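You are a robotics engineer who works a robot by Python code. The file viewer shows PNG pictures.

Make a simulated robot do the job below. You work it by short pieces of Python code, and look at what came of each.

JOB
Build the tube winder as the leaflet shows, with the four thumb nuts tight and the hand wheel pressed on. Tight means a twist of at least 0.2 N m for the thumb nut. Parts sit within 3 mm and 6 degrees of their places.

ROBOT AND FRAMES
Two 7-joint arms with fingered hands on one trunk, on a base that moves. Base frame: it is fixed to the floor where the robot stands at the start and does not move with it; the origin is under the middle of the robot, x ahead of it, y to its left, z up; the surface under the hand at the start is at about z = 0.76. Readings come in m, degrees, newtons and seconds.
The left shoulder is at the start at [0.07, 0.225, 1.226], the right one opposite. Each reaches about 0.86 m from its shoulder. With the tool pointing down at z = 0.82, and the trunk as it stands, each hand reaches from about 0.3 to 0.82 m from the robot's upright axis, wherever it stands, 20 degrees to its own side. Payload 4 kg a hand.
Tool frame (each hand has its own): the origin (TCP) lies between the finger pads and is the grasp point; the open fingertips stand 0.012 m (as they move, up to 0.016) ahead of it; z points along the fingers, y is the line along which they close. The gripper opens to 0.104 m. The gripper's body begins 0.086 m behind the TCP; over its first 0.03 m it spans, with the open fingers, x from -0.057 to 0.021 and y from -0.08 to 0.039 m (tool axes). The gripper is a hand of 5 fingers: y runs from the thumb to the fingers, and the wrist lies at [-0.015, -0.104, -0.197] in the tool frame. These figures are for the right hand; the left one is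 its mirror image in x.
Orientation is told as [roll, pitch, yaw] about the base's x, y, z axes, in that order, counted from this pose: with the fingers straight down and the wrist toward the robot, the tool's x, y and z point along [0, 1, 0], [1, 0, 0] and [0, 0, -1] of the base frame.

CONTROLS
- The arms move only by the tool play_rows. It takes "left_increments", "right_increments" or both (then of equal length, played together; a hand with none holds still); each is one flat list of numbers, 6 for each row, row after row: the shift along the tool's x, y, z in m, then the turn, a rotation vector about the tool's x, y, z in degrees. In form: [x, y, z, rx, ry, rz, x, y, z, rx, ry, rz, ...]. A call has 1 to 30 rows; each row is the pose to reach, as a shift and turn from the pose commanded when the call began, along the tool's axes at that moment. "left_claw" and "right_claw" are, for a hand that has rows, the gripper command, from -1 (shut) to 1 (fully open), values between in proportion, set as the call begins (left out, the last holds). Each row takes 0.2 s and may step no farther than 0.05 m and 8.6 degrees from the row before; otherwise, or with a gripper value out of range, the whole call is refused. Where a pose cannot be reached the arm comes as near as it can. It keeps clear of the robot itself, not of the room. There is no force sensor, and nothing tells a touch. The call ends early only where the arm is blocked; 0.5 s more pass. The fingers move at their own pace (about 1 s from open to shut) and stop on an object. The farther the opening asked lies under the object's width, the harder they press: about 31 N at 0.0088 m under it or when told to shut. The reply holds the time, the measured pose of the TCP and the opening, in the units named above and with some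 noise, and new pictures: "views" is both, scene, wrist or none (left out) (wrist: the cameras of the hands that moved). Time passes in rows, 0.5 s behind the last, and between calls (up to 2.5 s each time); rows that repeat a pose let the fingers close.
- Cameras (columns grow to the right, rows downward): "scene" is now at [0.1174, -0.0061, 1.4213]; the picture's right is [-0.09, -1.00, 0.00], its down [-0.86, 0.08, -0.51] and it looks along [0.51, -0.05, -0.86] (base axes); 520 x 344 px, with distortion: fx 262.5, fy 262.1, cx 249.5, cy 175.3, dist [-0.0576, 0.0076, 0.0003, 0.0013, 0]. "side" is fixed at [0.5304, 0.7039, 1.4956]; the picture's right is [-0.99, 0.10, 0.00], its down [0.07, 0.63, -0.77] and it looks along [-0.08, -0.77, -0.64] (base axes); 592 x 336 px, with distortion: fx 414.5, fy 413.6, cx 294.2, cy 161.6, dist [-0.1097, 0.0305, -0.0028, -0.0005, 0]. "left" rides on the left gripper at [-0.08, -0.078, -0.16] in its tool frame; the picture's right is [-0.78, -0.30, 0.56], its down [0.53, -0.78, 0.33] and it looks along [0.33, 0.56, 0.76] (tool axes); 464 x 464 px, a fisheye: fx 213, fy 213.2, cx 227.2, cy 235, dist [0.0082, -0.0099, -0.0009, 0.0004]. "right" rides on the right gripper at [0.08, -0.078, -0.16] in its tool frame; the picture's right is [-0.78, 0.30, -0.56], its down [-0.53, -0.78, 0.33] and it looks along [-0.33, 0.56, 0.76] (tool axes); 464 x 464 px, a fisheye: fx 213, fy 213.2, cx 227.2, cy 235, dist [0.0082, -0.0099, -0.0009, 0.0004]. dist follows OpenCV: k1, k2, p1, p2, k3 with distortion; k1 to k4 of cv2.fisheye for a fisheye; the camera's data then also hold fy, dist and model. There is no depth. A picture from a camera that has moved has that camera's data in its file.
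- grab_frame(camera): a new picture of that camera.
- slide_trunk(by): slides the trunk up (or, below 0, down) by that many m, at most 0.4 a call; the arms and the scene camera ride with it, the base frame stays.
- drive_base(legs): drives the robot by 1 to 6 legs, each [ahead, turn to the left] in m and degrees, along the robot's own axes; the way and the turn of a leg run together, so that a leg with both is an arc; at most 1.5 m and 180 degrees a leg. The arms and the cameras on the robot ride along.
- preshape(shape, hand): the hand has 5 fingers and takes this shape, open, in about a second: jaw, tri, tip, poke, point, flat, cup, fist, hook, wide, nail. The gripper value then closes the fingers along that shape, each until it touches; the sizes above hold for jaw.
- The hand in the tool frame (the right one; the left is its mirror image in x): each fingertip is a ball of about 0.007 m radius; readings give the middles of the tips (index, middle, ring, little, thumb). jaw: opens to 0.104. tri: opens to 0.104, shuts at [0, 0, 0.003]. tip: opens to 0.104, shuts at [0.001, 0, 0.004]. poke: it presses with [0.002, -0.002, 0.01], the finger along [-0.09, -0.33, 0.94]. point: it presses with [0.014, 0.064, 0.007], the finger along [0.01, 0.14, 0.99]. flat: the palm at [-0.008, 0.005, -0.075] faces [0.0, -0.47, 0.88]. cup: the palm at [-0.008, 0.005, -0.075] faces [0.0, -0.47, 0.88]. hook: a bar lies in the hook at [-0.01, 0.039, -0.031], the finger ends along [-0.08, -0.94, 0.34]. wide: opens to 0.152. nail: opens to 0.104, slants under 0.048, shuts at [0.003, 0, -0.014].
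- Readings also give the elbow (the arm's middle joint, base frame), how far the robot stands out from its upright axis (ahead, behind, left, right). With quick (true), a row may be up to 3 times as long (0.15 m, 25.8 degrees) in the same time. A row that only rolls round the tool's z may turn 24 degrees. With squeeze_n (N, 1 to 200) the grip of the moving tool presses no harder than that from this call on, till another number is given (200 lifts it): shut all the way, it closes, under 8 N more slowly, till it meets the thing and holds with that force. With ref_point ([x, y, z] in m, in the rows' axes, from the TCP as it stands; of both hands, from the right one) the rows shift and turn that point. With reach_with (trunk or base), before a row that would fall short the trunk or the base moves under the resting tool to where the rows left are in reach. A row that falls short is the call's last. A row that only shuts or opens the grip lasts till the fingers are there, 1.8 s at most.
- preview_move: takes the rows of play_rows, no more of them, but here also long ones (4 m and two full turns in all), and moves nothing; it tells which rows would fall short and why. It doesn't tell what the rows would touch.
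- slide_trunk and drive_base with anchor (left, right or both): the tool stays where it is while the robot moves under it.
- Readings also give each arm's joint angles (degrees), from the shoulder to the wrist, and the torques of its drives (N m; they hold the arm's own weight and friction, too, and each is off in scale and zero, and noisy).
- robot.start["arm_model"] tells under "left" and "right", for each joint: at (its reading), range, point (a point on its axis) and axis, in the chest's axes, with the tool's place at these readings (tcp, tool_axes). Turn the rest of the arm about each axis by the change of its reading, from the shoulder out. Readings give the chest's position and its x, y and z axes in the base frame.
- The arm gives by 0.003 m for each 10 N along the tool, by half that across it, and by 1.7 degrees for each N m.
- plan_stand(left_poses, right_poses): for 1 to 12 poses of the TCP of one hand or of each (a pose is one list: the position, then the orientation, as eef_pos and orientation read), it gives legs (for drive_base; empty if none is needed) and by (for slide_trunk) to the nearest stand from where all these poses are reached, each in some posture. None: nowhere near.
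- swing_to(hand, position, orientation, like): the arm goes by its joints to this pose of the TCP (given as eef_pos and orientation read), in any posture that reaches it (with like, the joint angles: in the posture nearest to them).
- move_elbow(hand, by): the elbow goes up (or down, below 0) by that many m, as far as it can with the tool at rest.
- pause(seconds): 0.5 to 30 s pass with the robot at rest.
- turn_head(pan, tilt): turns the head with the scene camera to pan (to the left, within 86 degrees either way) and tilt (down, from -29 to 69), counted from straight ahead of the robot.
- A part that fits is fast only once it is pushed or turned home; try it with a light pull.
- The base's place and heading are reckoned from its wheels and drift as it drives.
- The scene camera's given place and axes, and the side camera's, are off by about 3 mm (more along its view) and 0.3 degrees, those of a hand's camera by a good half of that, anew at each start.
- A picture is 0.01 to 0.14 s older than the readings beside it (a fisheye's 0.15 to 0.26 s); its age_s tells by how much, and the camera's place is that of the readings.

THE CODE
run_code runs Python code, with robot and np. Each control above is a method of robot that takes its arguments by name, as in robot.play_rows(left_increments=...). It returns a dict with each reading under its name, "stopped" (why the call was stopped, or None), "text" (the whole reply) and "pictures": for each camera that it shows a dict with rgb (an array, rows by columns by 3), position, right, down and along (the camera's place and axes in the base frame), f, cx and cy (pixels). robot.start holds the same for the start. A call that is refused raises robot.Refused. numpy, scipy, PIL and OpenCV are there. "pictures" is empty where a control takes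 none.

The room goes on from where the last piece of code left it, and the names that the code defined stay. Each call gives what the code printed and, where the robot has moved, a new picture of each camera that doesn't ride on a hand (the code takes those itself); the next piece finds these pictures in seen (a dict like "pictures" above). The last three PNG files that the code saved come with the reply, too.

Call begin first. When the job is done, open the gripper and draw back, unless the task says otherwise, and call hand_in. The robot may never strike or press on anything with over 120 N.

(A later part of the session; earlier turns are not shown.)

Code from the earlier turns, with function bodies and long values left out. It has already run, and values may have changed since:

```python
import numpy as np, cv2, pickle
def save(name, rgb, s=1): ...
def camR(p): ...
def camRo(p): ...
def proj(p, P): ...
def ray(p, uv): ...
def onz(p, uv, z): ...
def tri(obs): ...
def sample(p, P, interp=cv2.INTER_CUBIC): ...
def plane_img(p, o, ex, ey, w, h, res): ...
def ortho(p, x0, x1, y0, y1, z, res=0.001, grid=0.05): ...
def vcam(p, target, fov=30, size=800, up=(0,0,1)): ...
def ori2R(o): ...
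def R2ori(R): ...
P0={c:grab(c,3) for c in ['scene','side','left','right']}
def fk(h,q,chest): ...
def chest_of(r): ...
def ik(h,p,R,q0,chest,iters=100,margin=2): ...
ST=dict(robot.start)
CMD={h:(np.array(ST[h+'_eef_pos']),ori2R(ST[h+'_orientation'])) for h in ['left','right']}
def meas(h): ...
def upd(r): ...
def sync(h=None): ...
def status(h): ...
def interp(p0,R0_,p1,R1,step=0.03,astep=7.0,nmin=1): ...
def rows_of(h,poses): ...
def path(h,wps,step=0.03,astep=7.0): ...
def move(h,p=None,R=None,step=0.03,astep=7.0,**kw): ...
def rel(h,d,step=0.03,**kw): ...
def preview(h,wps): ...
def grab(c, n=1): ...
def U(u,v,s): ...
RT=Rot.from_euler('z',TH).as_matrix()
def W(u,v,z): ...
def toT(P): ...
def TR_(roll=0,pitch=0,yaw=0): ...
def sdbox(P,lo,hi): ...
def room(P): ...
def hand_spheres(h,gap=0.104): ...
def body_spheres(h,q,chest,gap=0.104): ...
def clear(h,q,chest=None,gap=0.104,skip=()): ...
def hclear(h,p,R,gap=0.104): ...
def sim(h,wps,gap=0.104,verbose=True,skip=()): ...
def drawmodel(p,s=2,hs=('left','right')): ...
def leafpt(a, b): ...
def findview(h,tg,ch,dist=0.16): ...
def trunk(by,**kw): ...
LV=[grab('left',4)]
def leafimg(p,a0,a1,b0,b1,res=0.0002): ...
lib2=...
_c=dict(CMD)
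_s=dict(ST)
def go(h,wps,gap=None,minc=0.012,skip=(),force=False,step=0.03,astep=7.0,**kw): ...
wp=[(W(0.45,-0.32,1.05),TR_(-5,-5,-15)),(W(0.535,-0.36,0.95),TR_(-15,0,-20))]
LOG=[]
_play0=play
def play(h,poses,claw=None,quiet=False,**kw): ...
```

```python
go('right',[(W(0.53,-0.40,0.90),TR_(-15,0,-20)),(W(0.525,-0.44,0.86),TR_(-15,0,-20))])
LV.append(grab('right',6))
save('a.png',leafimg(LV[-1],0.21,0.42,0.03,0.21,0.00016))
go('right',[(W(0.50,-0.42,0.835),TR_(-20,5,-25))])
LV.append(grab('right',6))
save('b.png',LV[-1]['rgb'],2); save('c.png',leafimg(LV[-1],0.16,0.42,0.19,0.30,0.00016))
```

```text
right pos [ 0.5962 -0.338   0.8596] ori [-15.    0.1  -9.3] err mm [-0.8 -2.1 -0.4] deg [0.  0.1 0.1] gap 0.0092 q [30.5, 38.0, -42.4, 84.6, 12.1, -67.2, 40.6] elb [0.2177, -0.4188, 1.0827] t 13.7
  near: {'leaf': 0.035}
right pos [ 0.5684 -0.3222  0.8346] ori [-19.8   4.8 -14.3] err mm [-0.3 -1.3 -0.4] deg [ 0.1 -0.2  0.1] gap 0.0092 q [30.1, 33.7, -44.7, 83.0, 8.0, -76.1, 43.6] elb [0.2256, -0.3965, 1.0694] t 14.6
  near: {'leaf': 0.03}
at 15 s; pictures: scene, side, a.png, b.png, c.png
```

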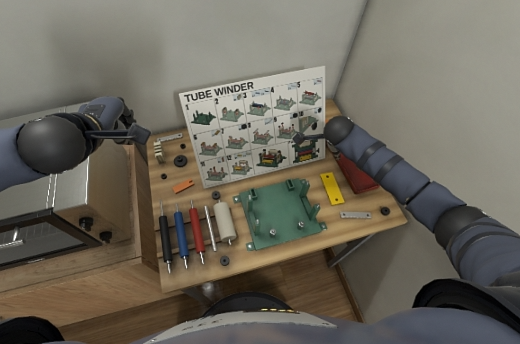

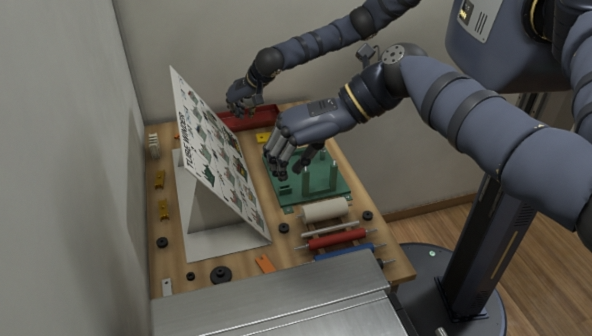

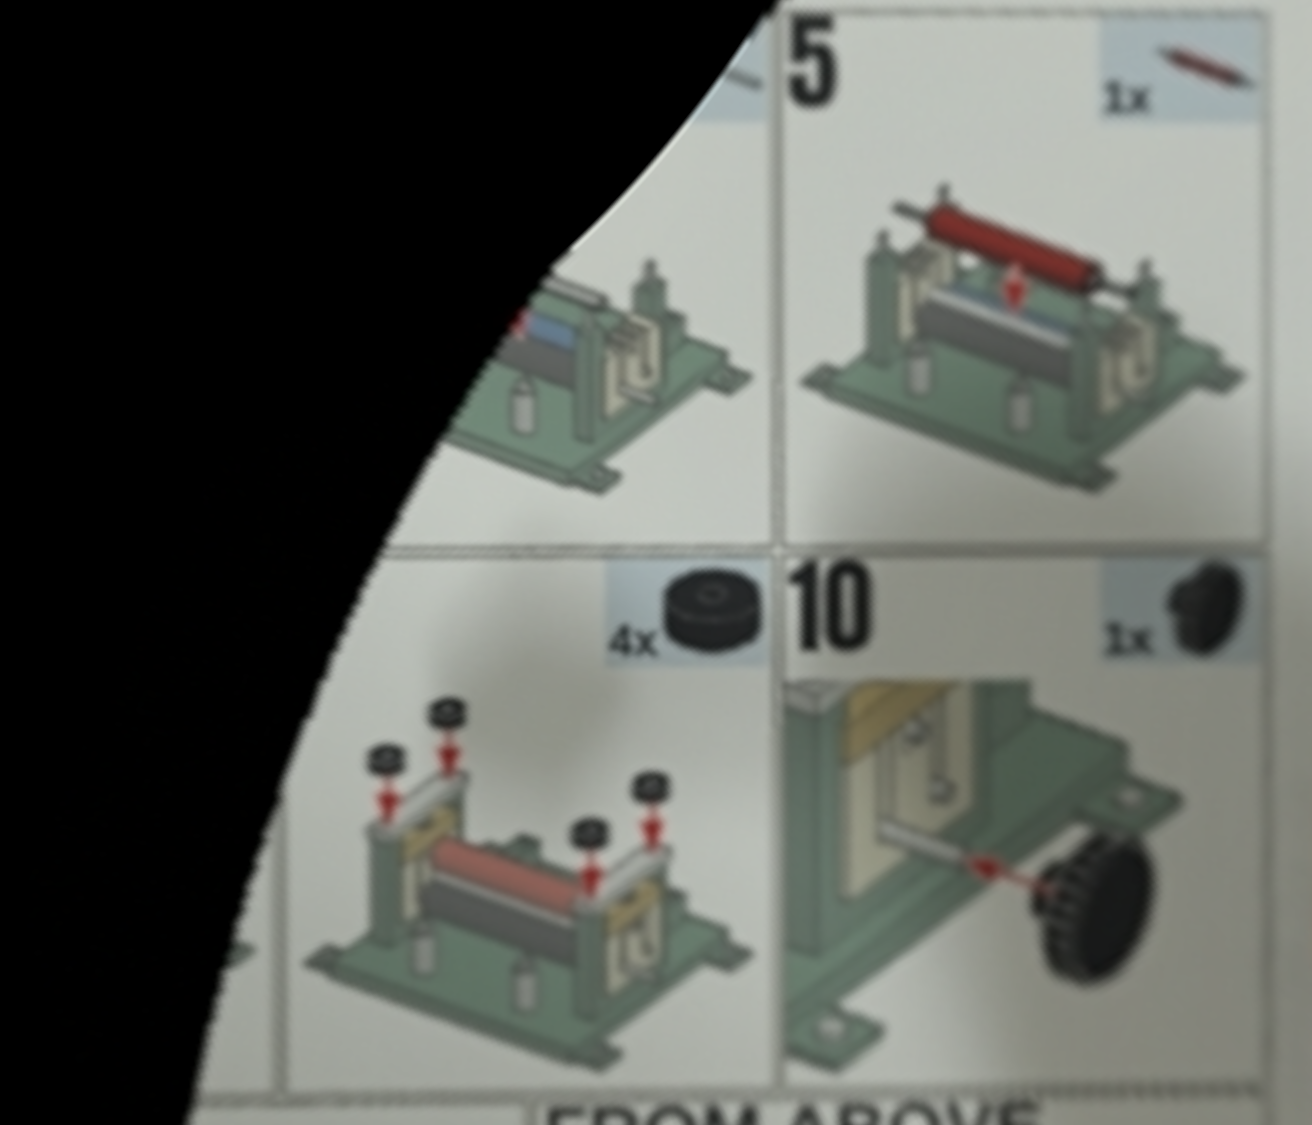

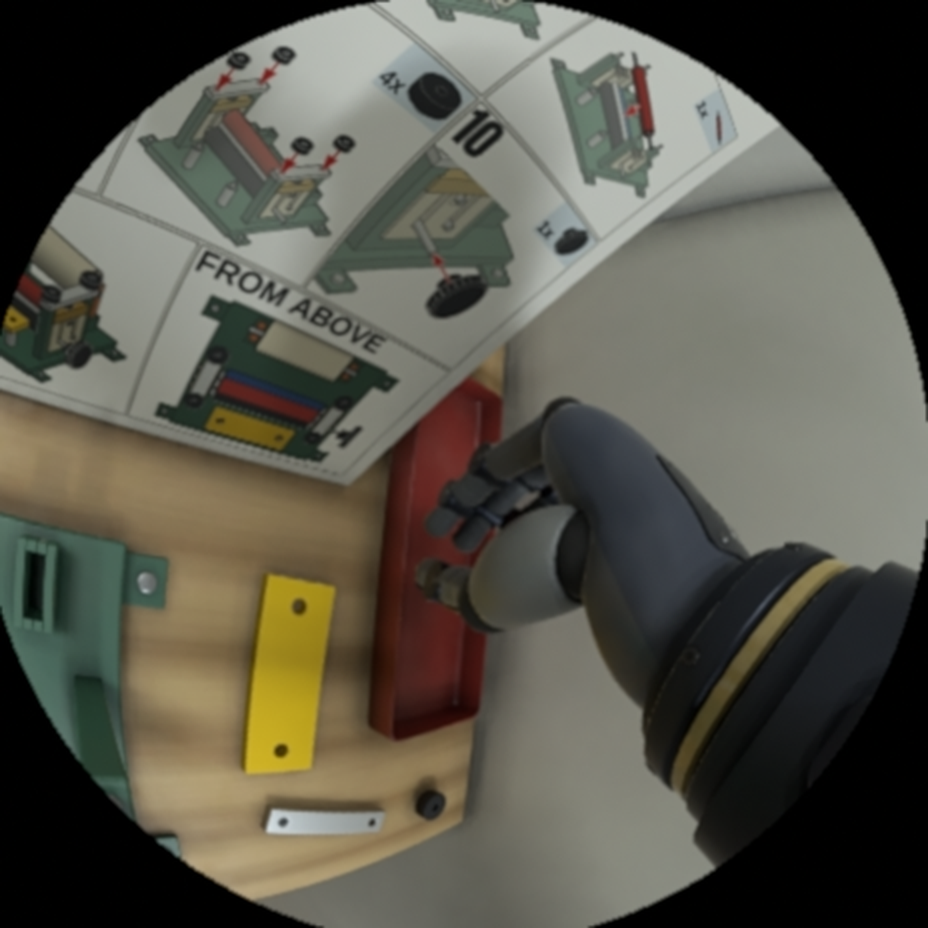

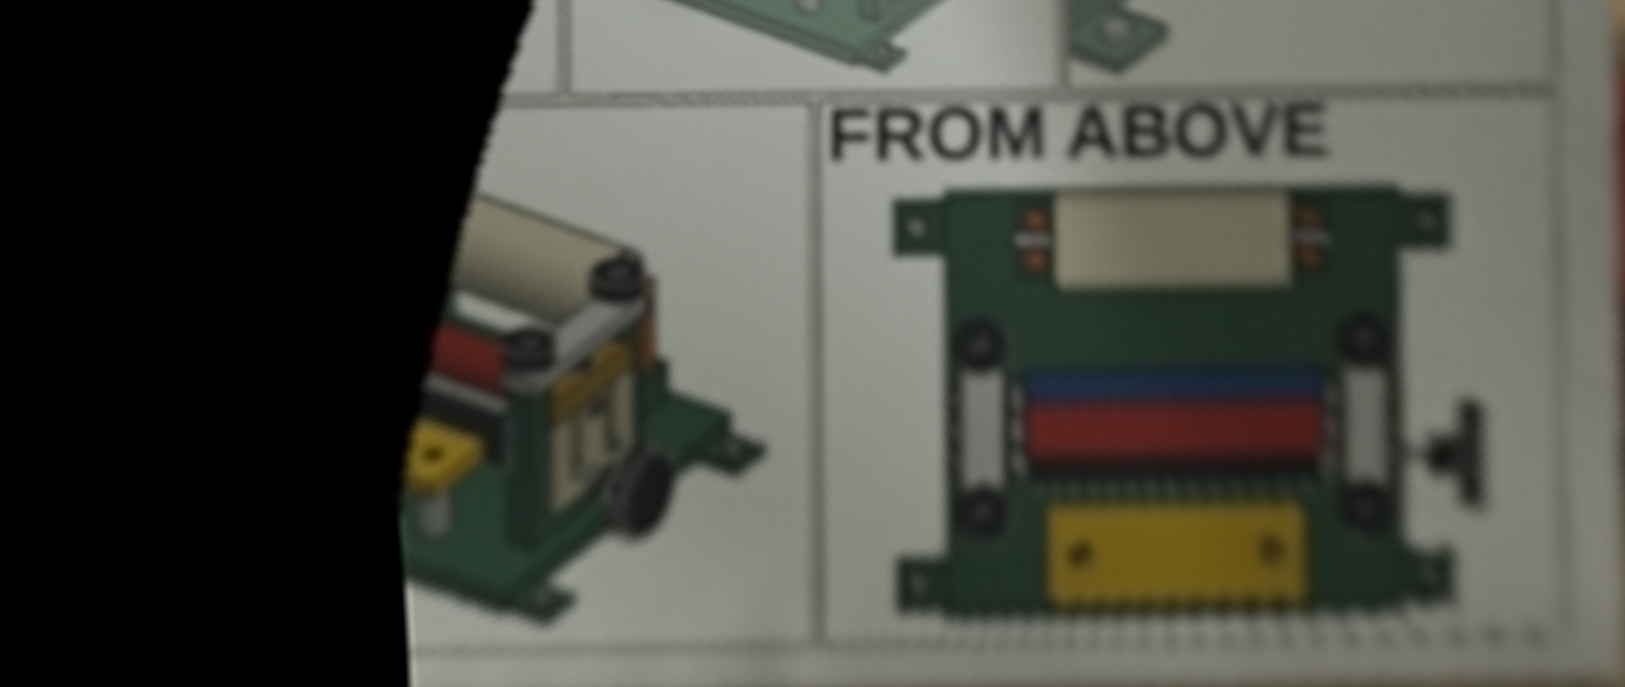

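```python
for i in range(4):
    p=robot.grab_frame(camera='right')['pictures']['right']; print(p['position'],p['along'],(p['position']-CMD['right'][0])@CMD['right'][1])
for i in range(3):
    r=upd(robot.pause(seconds=0.5)); p=robot.grab_frame(camera='right')['pictures']['right']; print(r['right_eef_pos'],r['right_orientation'],r['right_joint angles'],r['right_joint torques'],p['position'],r['robot x, y, heading'],r['chest position'])
JV=[]
go('right',[(W(0.47,-0.42,0.88),TR_(-10,0,-10)),(W(0.44,-0.41,0.86),TR_(0,0,0))])
JV.append(grab('right',4)); save('a.png',JV[-1]['rgb'],2)
go('right',[(W(0.44,-0.38,0.91),TR_(0,0,0)),(W(0.46,-0.28,0.90),TR_(0,0,0))])
JV.append(grab('right',4)); save('b.png',JV[-1]['rgb'],2)
```

```text
[ 0.5361 -0.1795  0.9637] [ 0.3457 -0.6785 -0.6483] [ 0.0792 -0.0777 -0.1591]
[ 0.5361 -0.1795  0.9637] [ 0.3457 -0.6785 -0.6483] [ 0.0792 -0.0777 -0.1591]
[ 0.5361 -0.1795  0.9637] [ 0.3457 -0.6785 -0.6483] [ 0.0792 -0.0777 -0.1591]
[ 0.5361 -0.1795  0.9637] [ 0.3457 -0.6785 -0.6483] [ 0.0792 -0.0777 -0.1591]
[0.5668, -0.3211, 0.8344] [-19.8, 4.9, -14.1] [30.2, 33.6, -44.7, 82.9, 8.0, -76.1, 43.6] [15.06, 4.41, 4.59, 4.24, -0.48, 0.17, -0.4] [ 0.5362 -0.179   0.9636] [0.0013, 0.0005, 0.0] [0.0004, 0.0001, 1.3048]
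[0.5669, -0.3212, 0.8345] [-19.8, 4.9, -14.1] [30.2, 33.6, -44.7, 82.9, 8.0, -76.1, 43.6] [14.41, 4.63, 4.62, 4.29, -0.56, 0.15, -0.3] [ 0.5362 -0.1791  0.9637] [0.0013, 0.0005, 0.0] [0.0004, 0.0, 1.3048]
[0.5668, -0.3214, 0.8344] [-19.8, 4.9, -14.1] [30.2, 33.6, -44.7, 82.9, 8.0, -76.1, 43.6] [14.65, 4.18, 4.54, 4.27, -0.52, 0.14, -0.34] [ 0.5362 -0.1792  0.9637] [0.0013, 0.0005, 0.0] [0.0004, 0.0, 1.3048]
NOT MOVED: clearance {'rwall': -0.001} ik err 2.509260968562956e-05 [ 16.  57. -39. 101.  38. -45.  28.]
Traceback (most recent call last):
  File "code13", line 7, in <module>
    go('right',[(W(0.47,-0.42,0.88),TR_(-10,0,-10)),(W(0.44,-0.41,0.86),TR_(0,0,0))])
    ~~^^^^^^^^^^^^^^^^^^^^^^^^^^^^^^^^^^^^^^^^^^^^^^^^^^^^^^^^^^^^^^^^^^^^^^^^^^^^^^^
  File "code9", line 10, in go
    print('NOT MOVED: clearance',bad,'ik err',e,np.round(q)); raise RuntimeError('unsafe')
                                                              ^^^^^^^^^^^^^^^^^^^^^^^^^^^^
RuntimeError: unsafe
at 16 s; pictures: scene, side
```

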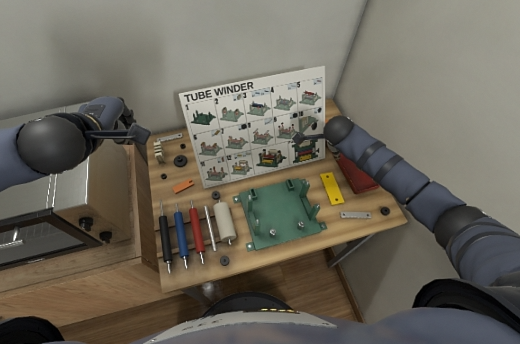

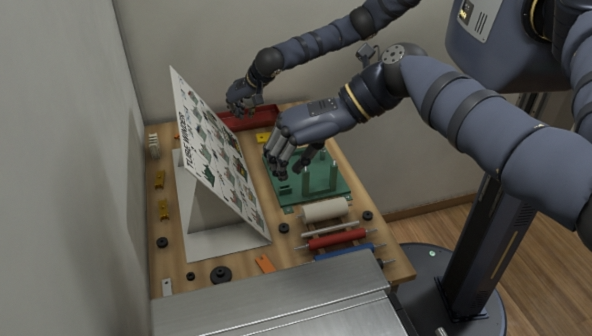

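```python
BV=[]
go('right',[(W(0.52,-0.41,0.95),TR_(-10,0,-20))])
go('right',[(W(0.60,-0.42,1.08),TR_(-10,0,-25))])
BV.append(grab('right',4)); save('a.png',BV[-1]['rgb'],2)
wp=[(W(0.71,-0.45,1.08),TR_(-10,-5,-30))]
sim('right',wp,0.01); print(preview('right',wp))
go('right',wp)
BV.append(grab('right',4)); save('b.png',BV[-1]['rgb'],2)
```

```text
right pos [ 0.5848 -0.3059  0.9505] ori [-9.9  0.  -9.4] err mm [-1.7  1.4  0.5] deg [ 0.1 -0.  -0. ] gap 0.0092 q [33.2, 40.7, -37.6, 98.8, 19.6, -79.9, 40.5] elb [0.2261, -0.4306, 1.0974] t 17.2
right pos [ 0.6666 -0.3031  1.0793] ori [-10.   -0.  -14.4] err mm [-0.4 -0.6 -0.7] deg [ 0. -0. -0.] gap 0.0092 q [55.1, 31.4, -36.3, 84.1, 22.2, -92.1, 33.2] elb [0.3166, -0.3883, 1.1562] t 18.8
sim right q [ 69.  18. -40.  46.  14. -73.  31.] emax 0.0001 {'back': 0.048, 'rwall': 0.061, 'leaf': 0.05} elbow [ 0.3738 -0.313   1.2078]
every row is in reach
right fingertips at the last pose, as now bent (base frame): [[0.794, -0.311, 1.077], [0.789, -0.327, 1.08], [0.783, -0.342, 1.085], [0.779, -0.355, 1.101], [0.768, -0.308, 1.077]]
right pos [ 0.7798 -0.313   1.0803] ori [-10.   -5.1 -19.4] err mm [-0.9 -1.3  0.3] deg [-0.  -0.1 -0. ] gap 0.0092 q [69.3, 18.1, -40.6, 46.9, 14.8, -72.9, 31.6] elb [0.3709, -0.3178, 1.21] t 20.4
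at 20 s; pictures: scene, side, a.png, b.png
```

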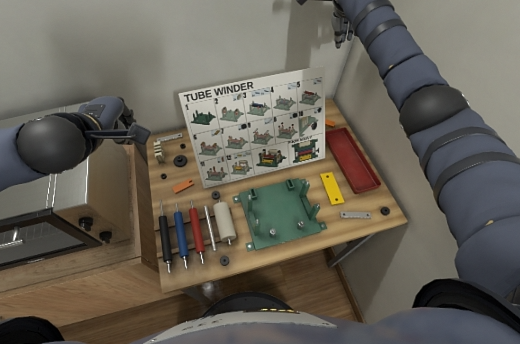

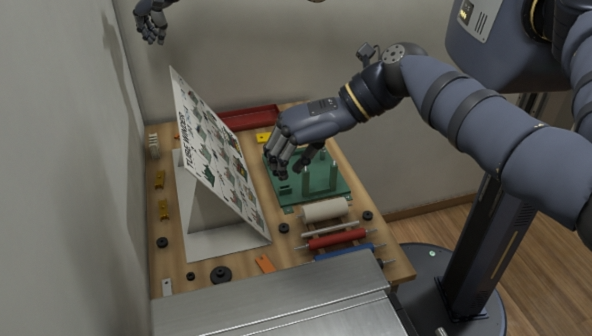

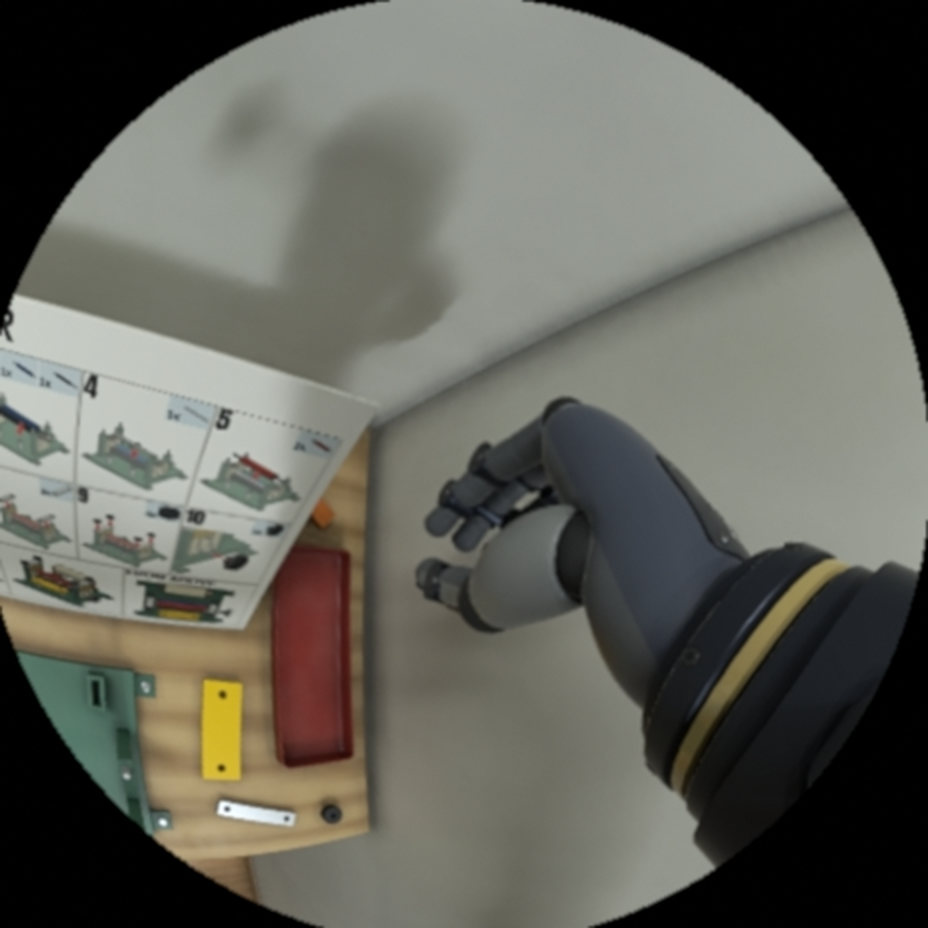

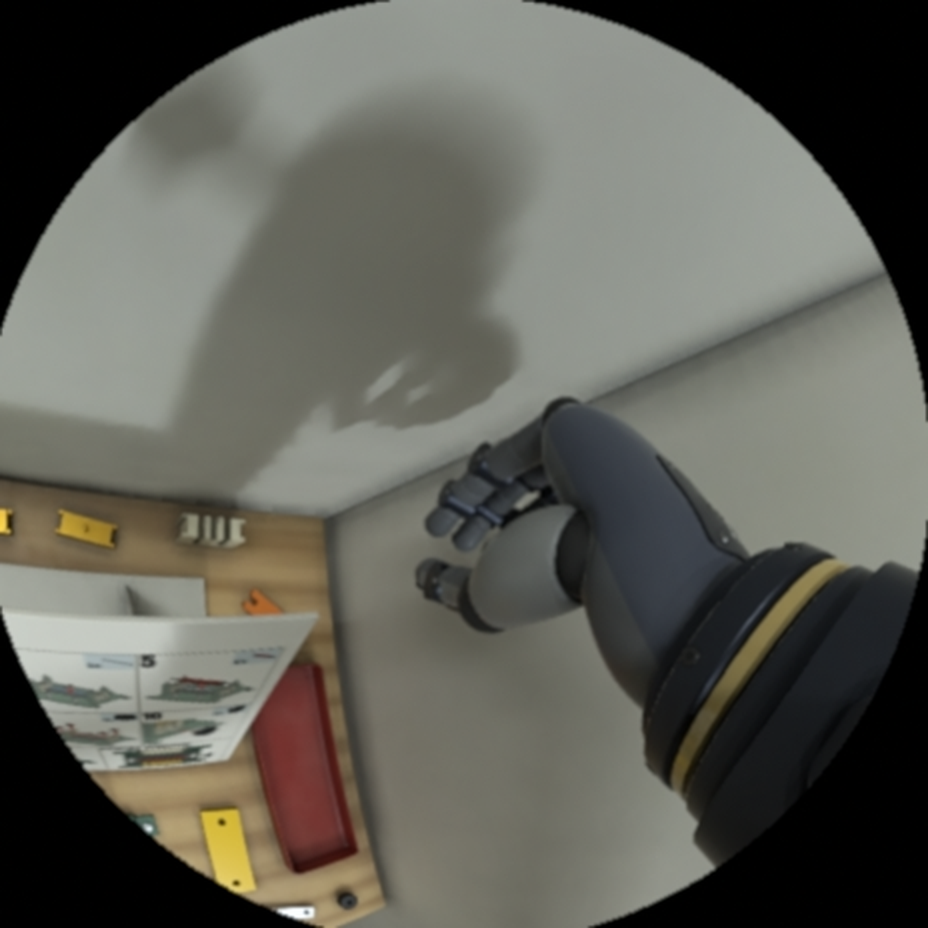

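```python
def orthoT(p,u0,u1,v0,v1,z,res=0.0005,grid=0.02):
    img=np.ascontiguousarray(plane_img(p,W(u1,v1,z),RT@np.array([0,-1,0]),RT@np.array([-1,0,0]),v1-v0,u1-u0,res))
    if grid:
        us=np.arange(np.ceil(u0/grid-1e-6)*grid,u1+1e-9,grid); vs=np.arange(np.ceil(v0/grid-1e-6)*grid,v1+1e-9,grid)
        for u in us:
            r=int(round((u1-u)/res)); cv2.putText(img,'%.0f'%(u*1000),(2,r+4),cv2.FONT_HERSHEY_SIMPLEX,0.4,(0,255,255),1)
            for v in vs: cv2.drawMarker(img,(int(round((v1-v)/res)),r),(0,255,255),cv2.MARKER_CROSS,5,1)
        for v in vs: cv2.putText(img,'%.0f'%(v*1000),(int(round((v1-v)/res))-14,12),cv2.FONT_HERSHEY_SIMPLEX,0.35,(0,255,255),1)
    return img
go('right',[(W(0.725,-0.47,1.06),TR_(-10,-5,-45))])
BV.append(grab('right',4))
go('right',[(W(0.725,-0.45,1.085),TR_(-10,-5,-45)),(W(0.725,-0.28,1.085),TR_(-10,-5,-45))])
BV.append(grab('right',4))
save('a.png',np.vstack([orthoT(BV[-2],0.64,0.83,-0.60,0.0,0.76,0.0004),orthoT(BV[-1],0.64,0.83,-0.50,0.10,0.76,0.0004)]))
save('b.png',BV[-2]['rgb'],2)
def vline(obs):
    A=[];b=[]
    for p,uv in obs:
        d=ray(p,uv)@RT; c=toT(p['position']); n=np.array([-d[1],d[0]]); n/=np.linalg.norm(n); A.append(n); b.append(n@c[:2])
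    x,*_=np.linalg.lstsq(np.array(A),np.array(b),rcond=None); return x,np.array(A)@x-np.array(b)
print(vline([(BV[0],U(845,209,2)),(BV[0],U(600,304,2)),(BV[1],U(880,274,2)),(BV[1],U(400,489,2)),(P0['right'],U(830,193,2)),(P0['scene'],U(1100,3,3)),(P0['side'],U(283,3,2.5)),(LV[2],U(875,267,2))]))
```

```text
right pos [ 0.7977 -0.3305  1.0601] ori [-10.   -5.3 -34.4] err mm [-1.4 -1.9  0.1] deg [-0.2 -0.2  0. ] gap 0.0092 q [84.2, 2.1, -43.1, 1.1, 8.0, -56.7, 42.3] elb [0.3976, -0.2249, 1.2875] t 21.9
  near: {'back': 0.038, 'rwall': 0.038}
NOT MOVED: clearance {} ik err 0.010599905305392109 [ 86. -15. -44.   2.   3. -71.  56.]
Traceback (most recent call last):
  File "code15", line 13, in <module>
    go('right',[(W(0.725,-0.45,1.085),TR_(-10,-5,-45)),(W(0.725,-0.28,1.085),TR_(-10,-5,-45))])
    ~~^^^^^^^^^^^^^^^^^^^^^^^^^^^^^^^^^^^^^^^^^^^^^^^^^^^^^^^^^^^^^^^^^^^^^^^^^^^^^^^^^^^^^^^^^
  File "code9", line 10, in go
    print('NOT MOVED: clearance',bad,'ik err',e,np.round(q)); raise RuntimeError('unsafe')
                                                              ^^^^^^^^^^^^^^^^^^^^^^^^^^^^
RuntimeError: unsafe
at 22 s; pictures: scene, side
```

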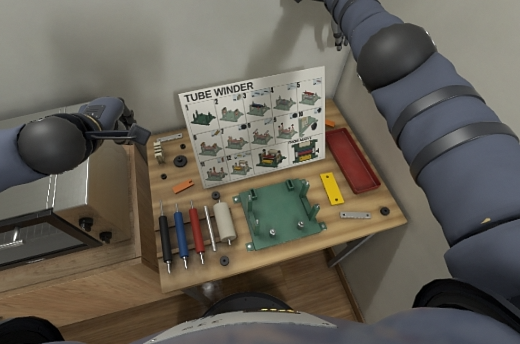

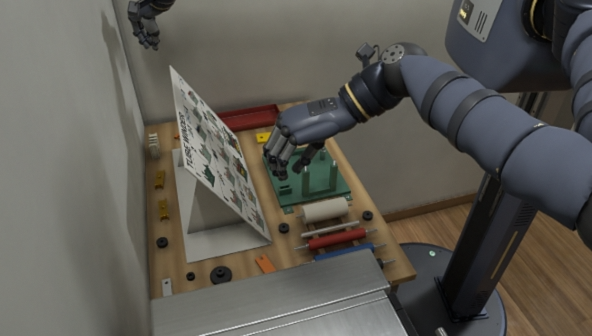

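```python
go('right',[(W(0.705,-0.44,1.085),TR_(-10,-5,-40))])
go('right',[(W(0.705,-0.29,1.085),TR_(-10,-5,-40))])
BV.append(grab('right',4))
save('a.png',np.vstack([orthoT(BV[-2],0.64,0.83,-0.60,0.0,0.76,0.0004),orthoT(BV[-1],0.64,0.83,-0.50,0.10,0.76,0.0004)]))
save('b.png',BV[-2]['rgb'],2)
def vline(obs):
    A=[];b=[]
    for p,uv in obs:
        d=ray(p,uv)@RT; c=toT(p['position']); n=np.array([-d[1],d[0]]); n/=np.linalg.norm(n); A.append(n); b.append(n@c[:2])
    x,*_=np.linalg.lstsq(np.array(A),np.array(b),rcond=None); return x,np.array(A)@x-np.array(b)
print(vline([(BV[0],U(845,209,2)),(BV[0],U(600,304,2)),(BV[1],U(880,274,2)),(BV[1],U(400,489,2)),(P0['right'],U(830,193,2)),(P0['scene'],U(1100,3,3)),(P0['side'],U(283,3,2.5)),(LV[2],U(875,267,2))]))
```

```text
NOT MOVED: clearance {} ik err 0.024782666516772935 [ 86.   1. -41.   2.   8. -62.  37.]
Traceback (most recent call last):
  File "code16", line 2, in <module>
    go('right',[(W(0.705,-0.44,1.085),TR_(-10,-5,-40))])
    ~~^^^^^^^^^^^^^^^^^^^^^^^^^^^^^^^^^^^^^^^^^^^^^^^^^^
  File "code9", line 10, in go
    print('NOT MOVED: clearance',bad,'ik err',e,np.round(q)); raise RuntimeError('unsafe')
                                                              ^^^^^^^^^^^^^^^^^^^^^^^^^^^^
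RuntimeError: unsafe
at 22 s; pictures: none, as the robot has not moved
```

```python
q=np.array(ST['right_joint angles'])
for a in [0,2,5,10,15,20,30,45]:
    q[3]=a; pts=fk('right',q,chest_of(ST))[2]; print(a,np.linalg.norm(pts[5]-pts[1]))
print(preview('right',[(W(0.705,-0.44,1.085),TR_(-10,-5,-40))]))
```

```text
0 0.6399243603565555
2 0.6405254809693863
5 0.6410616466700846
10 0.6409798251805678
15 0.6396790521294128
20 0.6371618109162923
30 0.6284994616804154
45 0.6065774686891676
every row is in reach
right fingertips at the last pose, as now bent (base frame): [[0.787, -0.305, 1.082], [0.779, -0.32, 1.085], [0.771, -0.333, 1.09], [0.765, -0.345, 1.106], [0.762, -0.298, 1.082]]
at 22 s; pictures: scene, side
```

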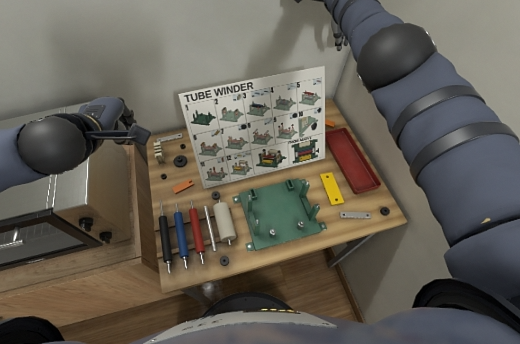

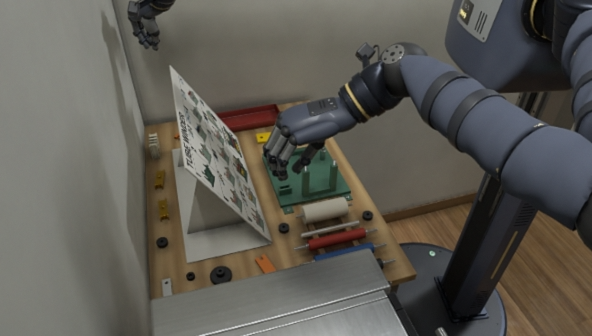

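```python
go('right',[(W(0.705,-0.44,1.085),TR_(-10,-5,-40))],force=True)
go('right',[(W(0.705,-0.29,1.085),TR_(-10,-5,-40))])
BV.append(grab('right',4))
save('a.png',np.vstack([orthoT(BV[-2],0.64,0.83,-0.60,0.0,0.76,0.0004),orthoT(BV[-1],0.64,0.83,-0.50,0.10,0.76,0.0004)]))
save('b.png',BV[-2]['rgb'],2)
def vline(obs):
    A=[];b=[]
    for p,uv in obs:
        d=ray(p,uv)@RT; c=toT(p['position']); n=np.array([-d[1],d[0]]); n/=np.linalg.norm(n); A.append(n); b.append(n@c[:2])
    x,*_=np.linalg.lstsq(np.array(A),np.array(b),rcond=None); return x,np.array(A)@x-np.array(b)
print(vline([(BV[0],U(845,209,2)),(BV[0],U(600,304,2)),(BV[1],U(880,274,2)),(BV[1],U(400,489,2)),(P0['right'],U(830,193,2)),(P0['scene'],U(1100,3,3)),(P0['side'],U(283,3,2.5)),(LV[2],U(875,267,2))]))
```

```text
right pos [ 0.774  -0.3042  1.086 ] ori [-10.   -5.1 -29.5] err mm [ 0.1 -1.4  1. ] deg [-0.  -0.1 -0.1] gap 0.0092 q [70.5, 14.1, -39.8, 43.6, 7.7, -78.3, 41.0] elb [0.3782, -0.2937, 1.2173] t 23.6
right pos [ 0.7469 -0.1571  1.0851] ori [-10.   -5.1 -29.5] err mm [ 0.6 -1.7  0.1] deg [-0.  -0.1 -0.1] gap 0.0092 q [68.8, 1.8, -42.8, 48.5, 1.3, -89.3, 51.5] elb [0.3854, -0.2204, 1.2013] t 25.8
(array([ 0.7991, -0.5651]), array([-0.0004, -0.0066, -0.0006,  0.0026,  0.0005,  0.0051,  0.0012, -0.0013]))
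at 26 s; pictures: scene, side, a.png, b.png
```

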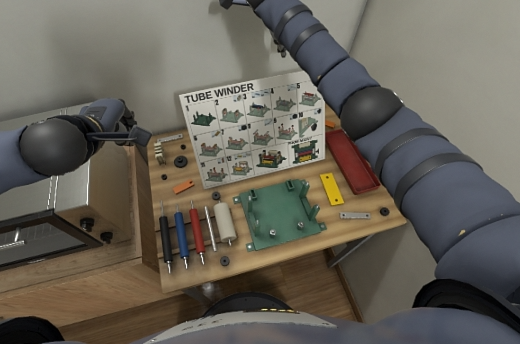

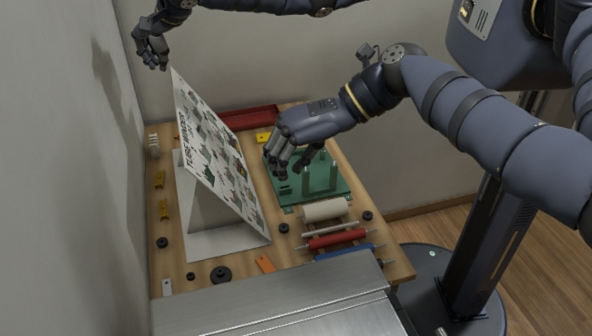

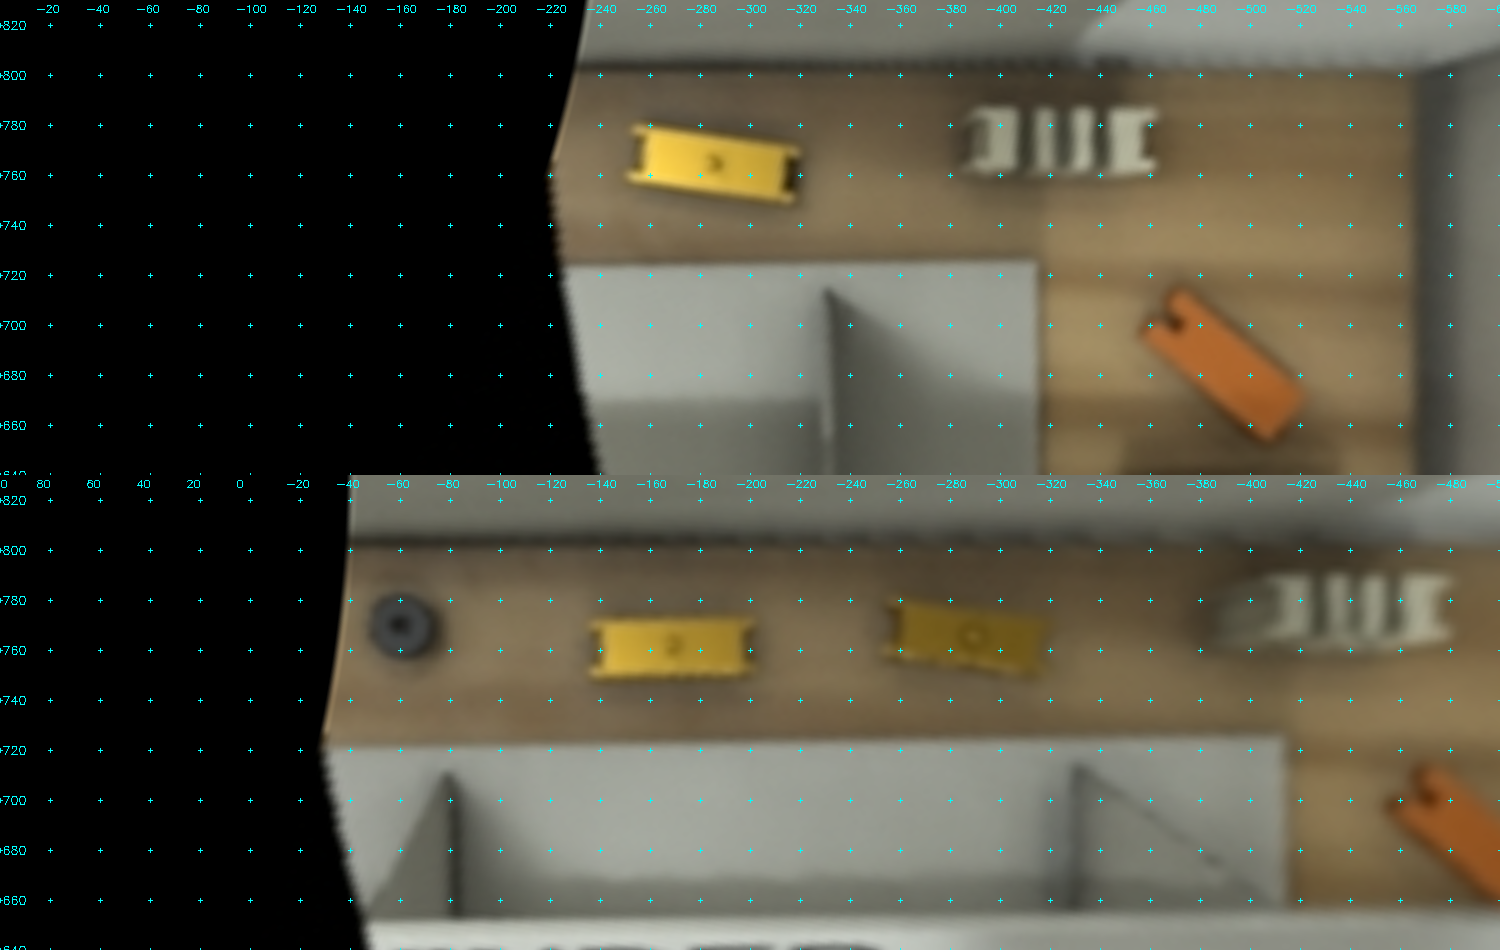

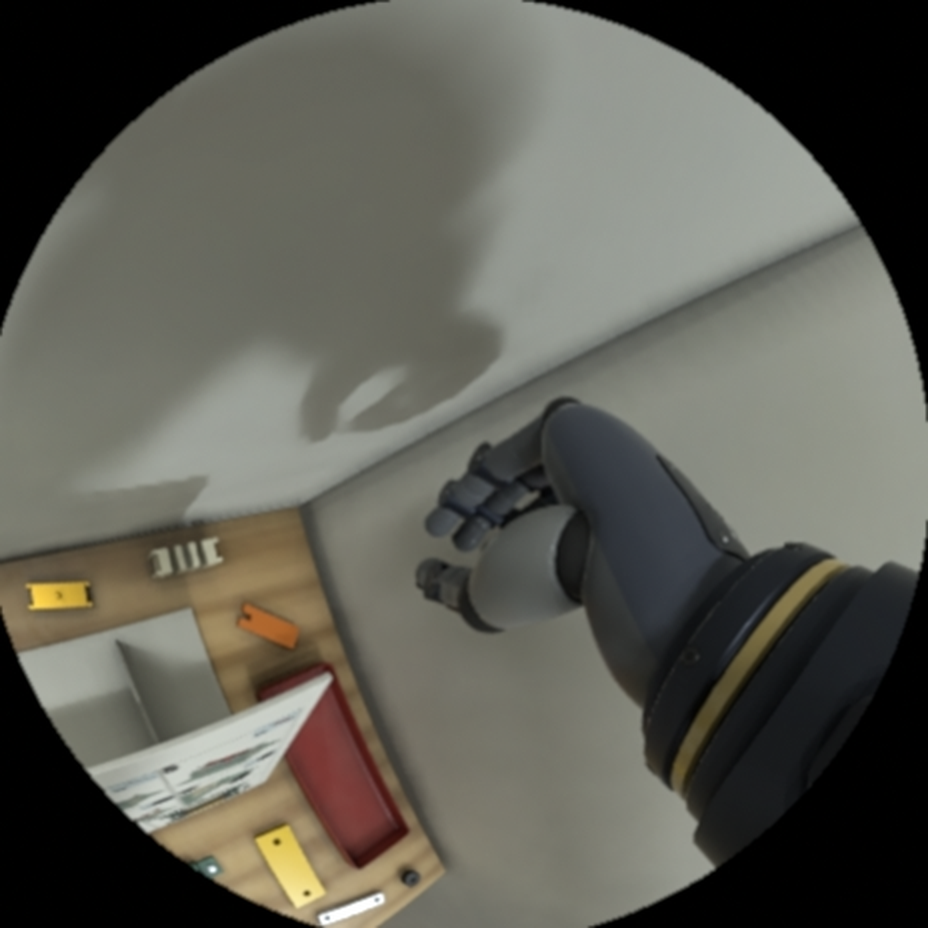

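```python
go('right',[(W(0.62,-0.44,1.10),TR_(-10,-10,-20))])
SV=[]
go('left',[(W(0.62,0.13,1.0),TR_(0,-5,0)),(W(0.73,0.13,0.90),TR_(0,-5,15))])
SV.append(grab('left',4))
save('a.png',SV[-1]['rgb'],2); save('b.png',orthoT(SV[-1],0.52,0.82,-0.02,0.2,0.76,0.0003))
```

```text
right pos [ 0.6894 -0.3179  1.1013] ori [-10.  -10.1  -9.3] err mm [-1.   0.5  1.3] deg [-0.  -0.1  0.1] gap 0.0092 q [51.8, 33.9, -33.5, 87.4, 19.0, -81.7, 29.8] elb [0.299, -0.4015, 1.1529] t 27.5
left pos [0.6949 0.2644 0.9017] ori [ 0.1 -5.1 25.5] err mm [1.3 2.3 1.7] deg [ 0.1 -0.  -0.1] gap 0.0095 q [63.2, 32.4, -84.1, 67.3, 28.7, -59.1, 80.1] elb [0.3306, 0.3828, 1.1843] t 30.2
  near: {'back': 0.028, 'leaf': 0.02}
at 30 s; pictures: scene, side, a.png, b.png
```

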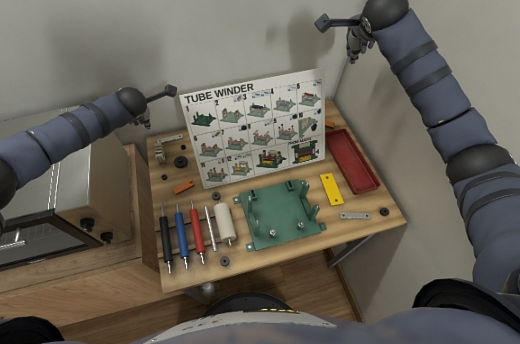

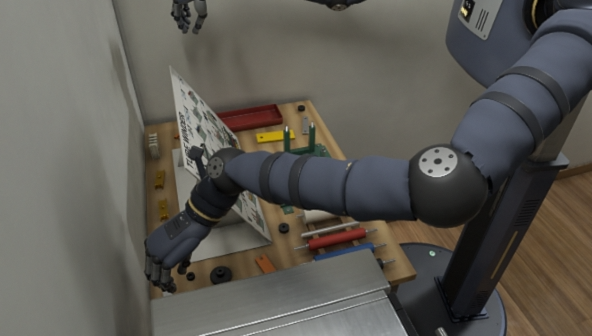

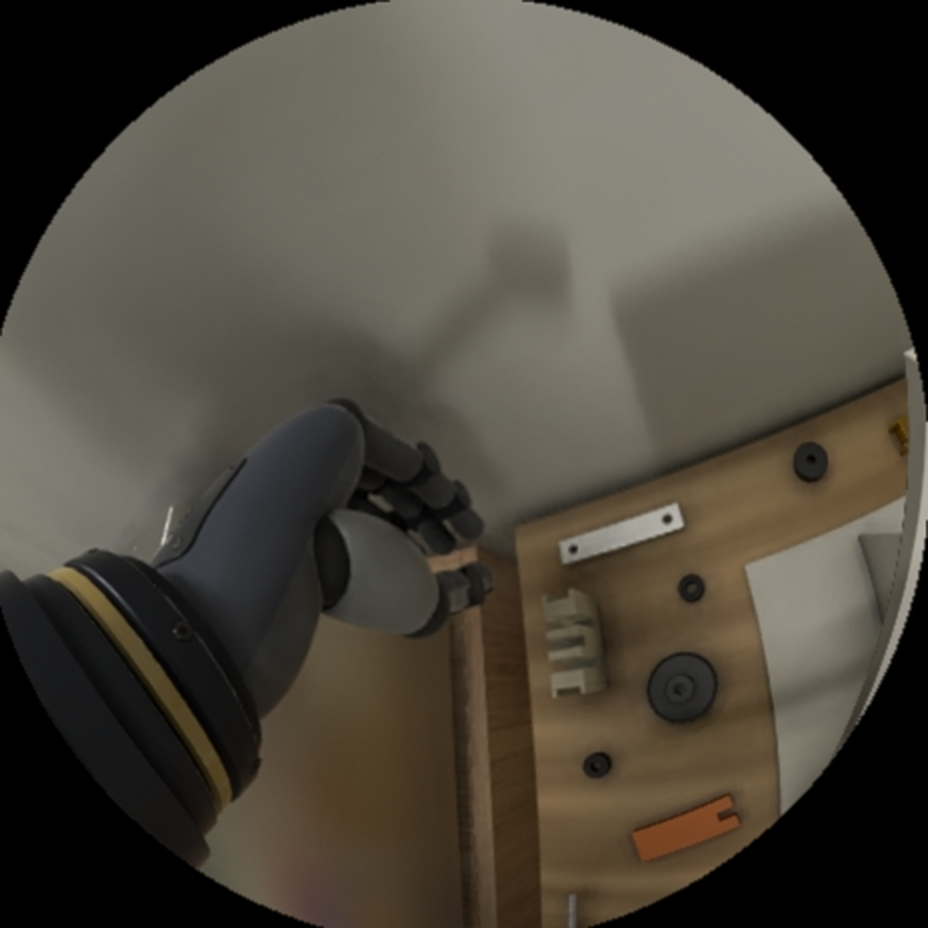

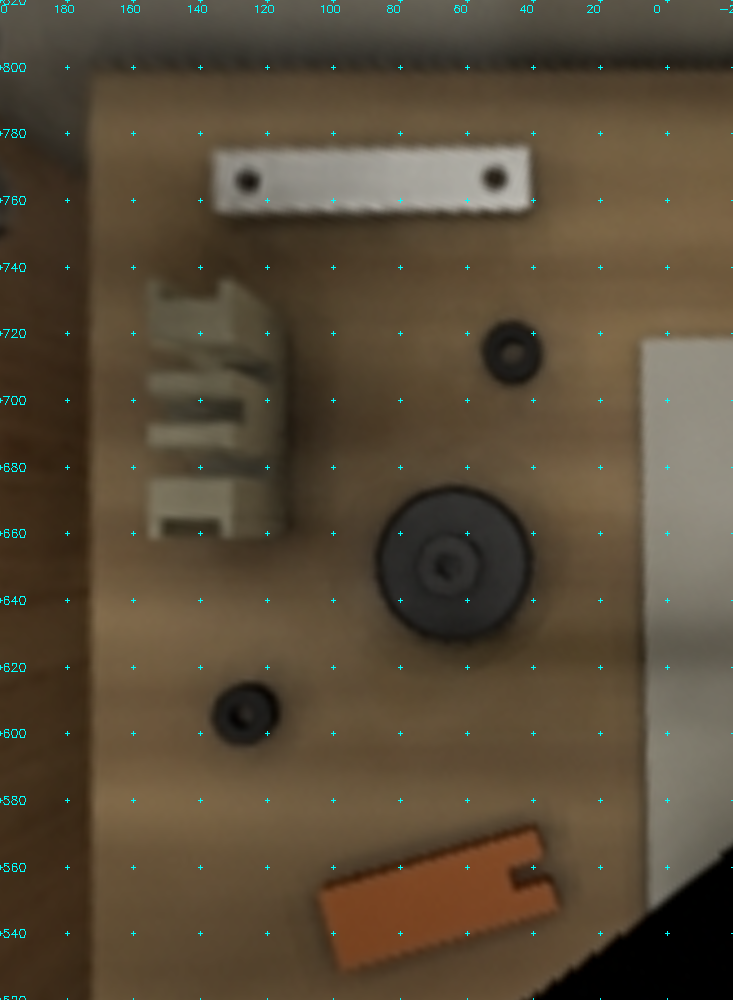

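```python
go('left',[(W(0.68,0.15,0.90),TR_(0,-5,0)),(W(0.62,0.155,0.87),TR_(0,-10,-10))])
SV.append(grab('left',4))
go('left',[(W(0.50,0.14,0.87),TR_(0,0,0))])
SV.append(grab('left',4))
go('left',[(W(0.44,0.06,0.87),TR_(0,0,0))])
SV.append(grab('left',4))
save('a.png',SV[-3]['rgb'],2); save('b.png',SV[-2]['rgb'],2); save('c.png',SV[-1]['rgb'],2)
```

```text
left pos [0.58   0.2659 0.8708] ori [  0.2 -10.2   0.5] err mm [-0.9 -0.5  0.8] deg [ 0.2 -0.2 -0.1] gap 0.0095 q [53.7, 52.7, -88.7, 95.7, 11.0, -44.0, 81.4] elb [0.2445, 0.4763, 1.1829] t 31.9
  near: {'oven': 0.017}
left pos [0.4655 0.2311 0.8686] ori [ 0.1 -0.1 10.4] err mm [-0.2  1.5 -1.4] deg [ 0.1 -0.1 -0.2] gap 0.0095 q [48.9, 55.0, -88.8, 114.8, 14.2, -67.0, 90.4] elb [0.226, 0.4852, 1.1755] t 34.0
left pos [0.4207 0.1387 0.8718] ori [ 0.1 -0.2 10.4] err mm [-0.8 -1.2  1.8] deg [ 0.1 -0.2 -0.2] gap 0.0095 q [46.7, 42.4, -91.5, 119.7, 9.1, -83.6, 97.3] elb [0.2592, 0.4343, 1.1343] t 35.4
at 35 s; pictures: scene, side, a.png, b.png, c.png
```

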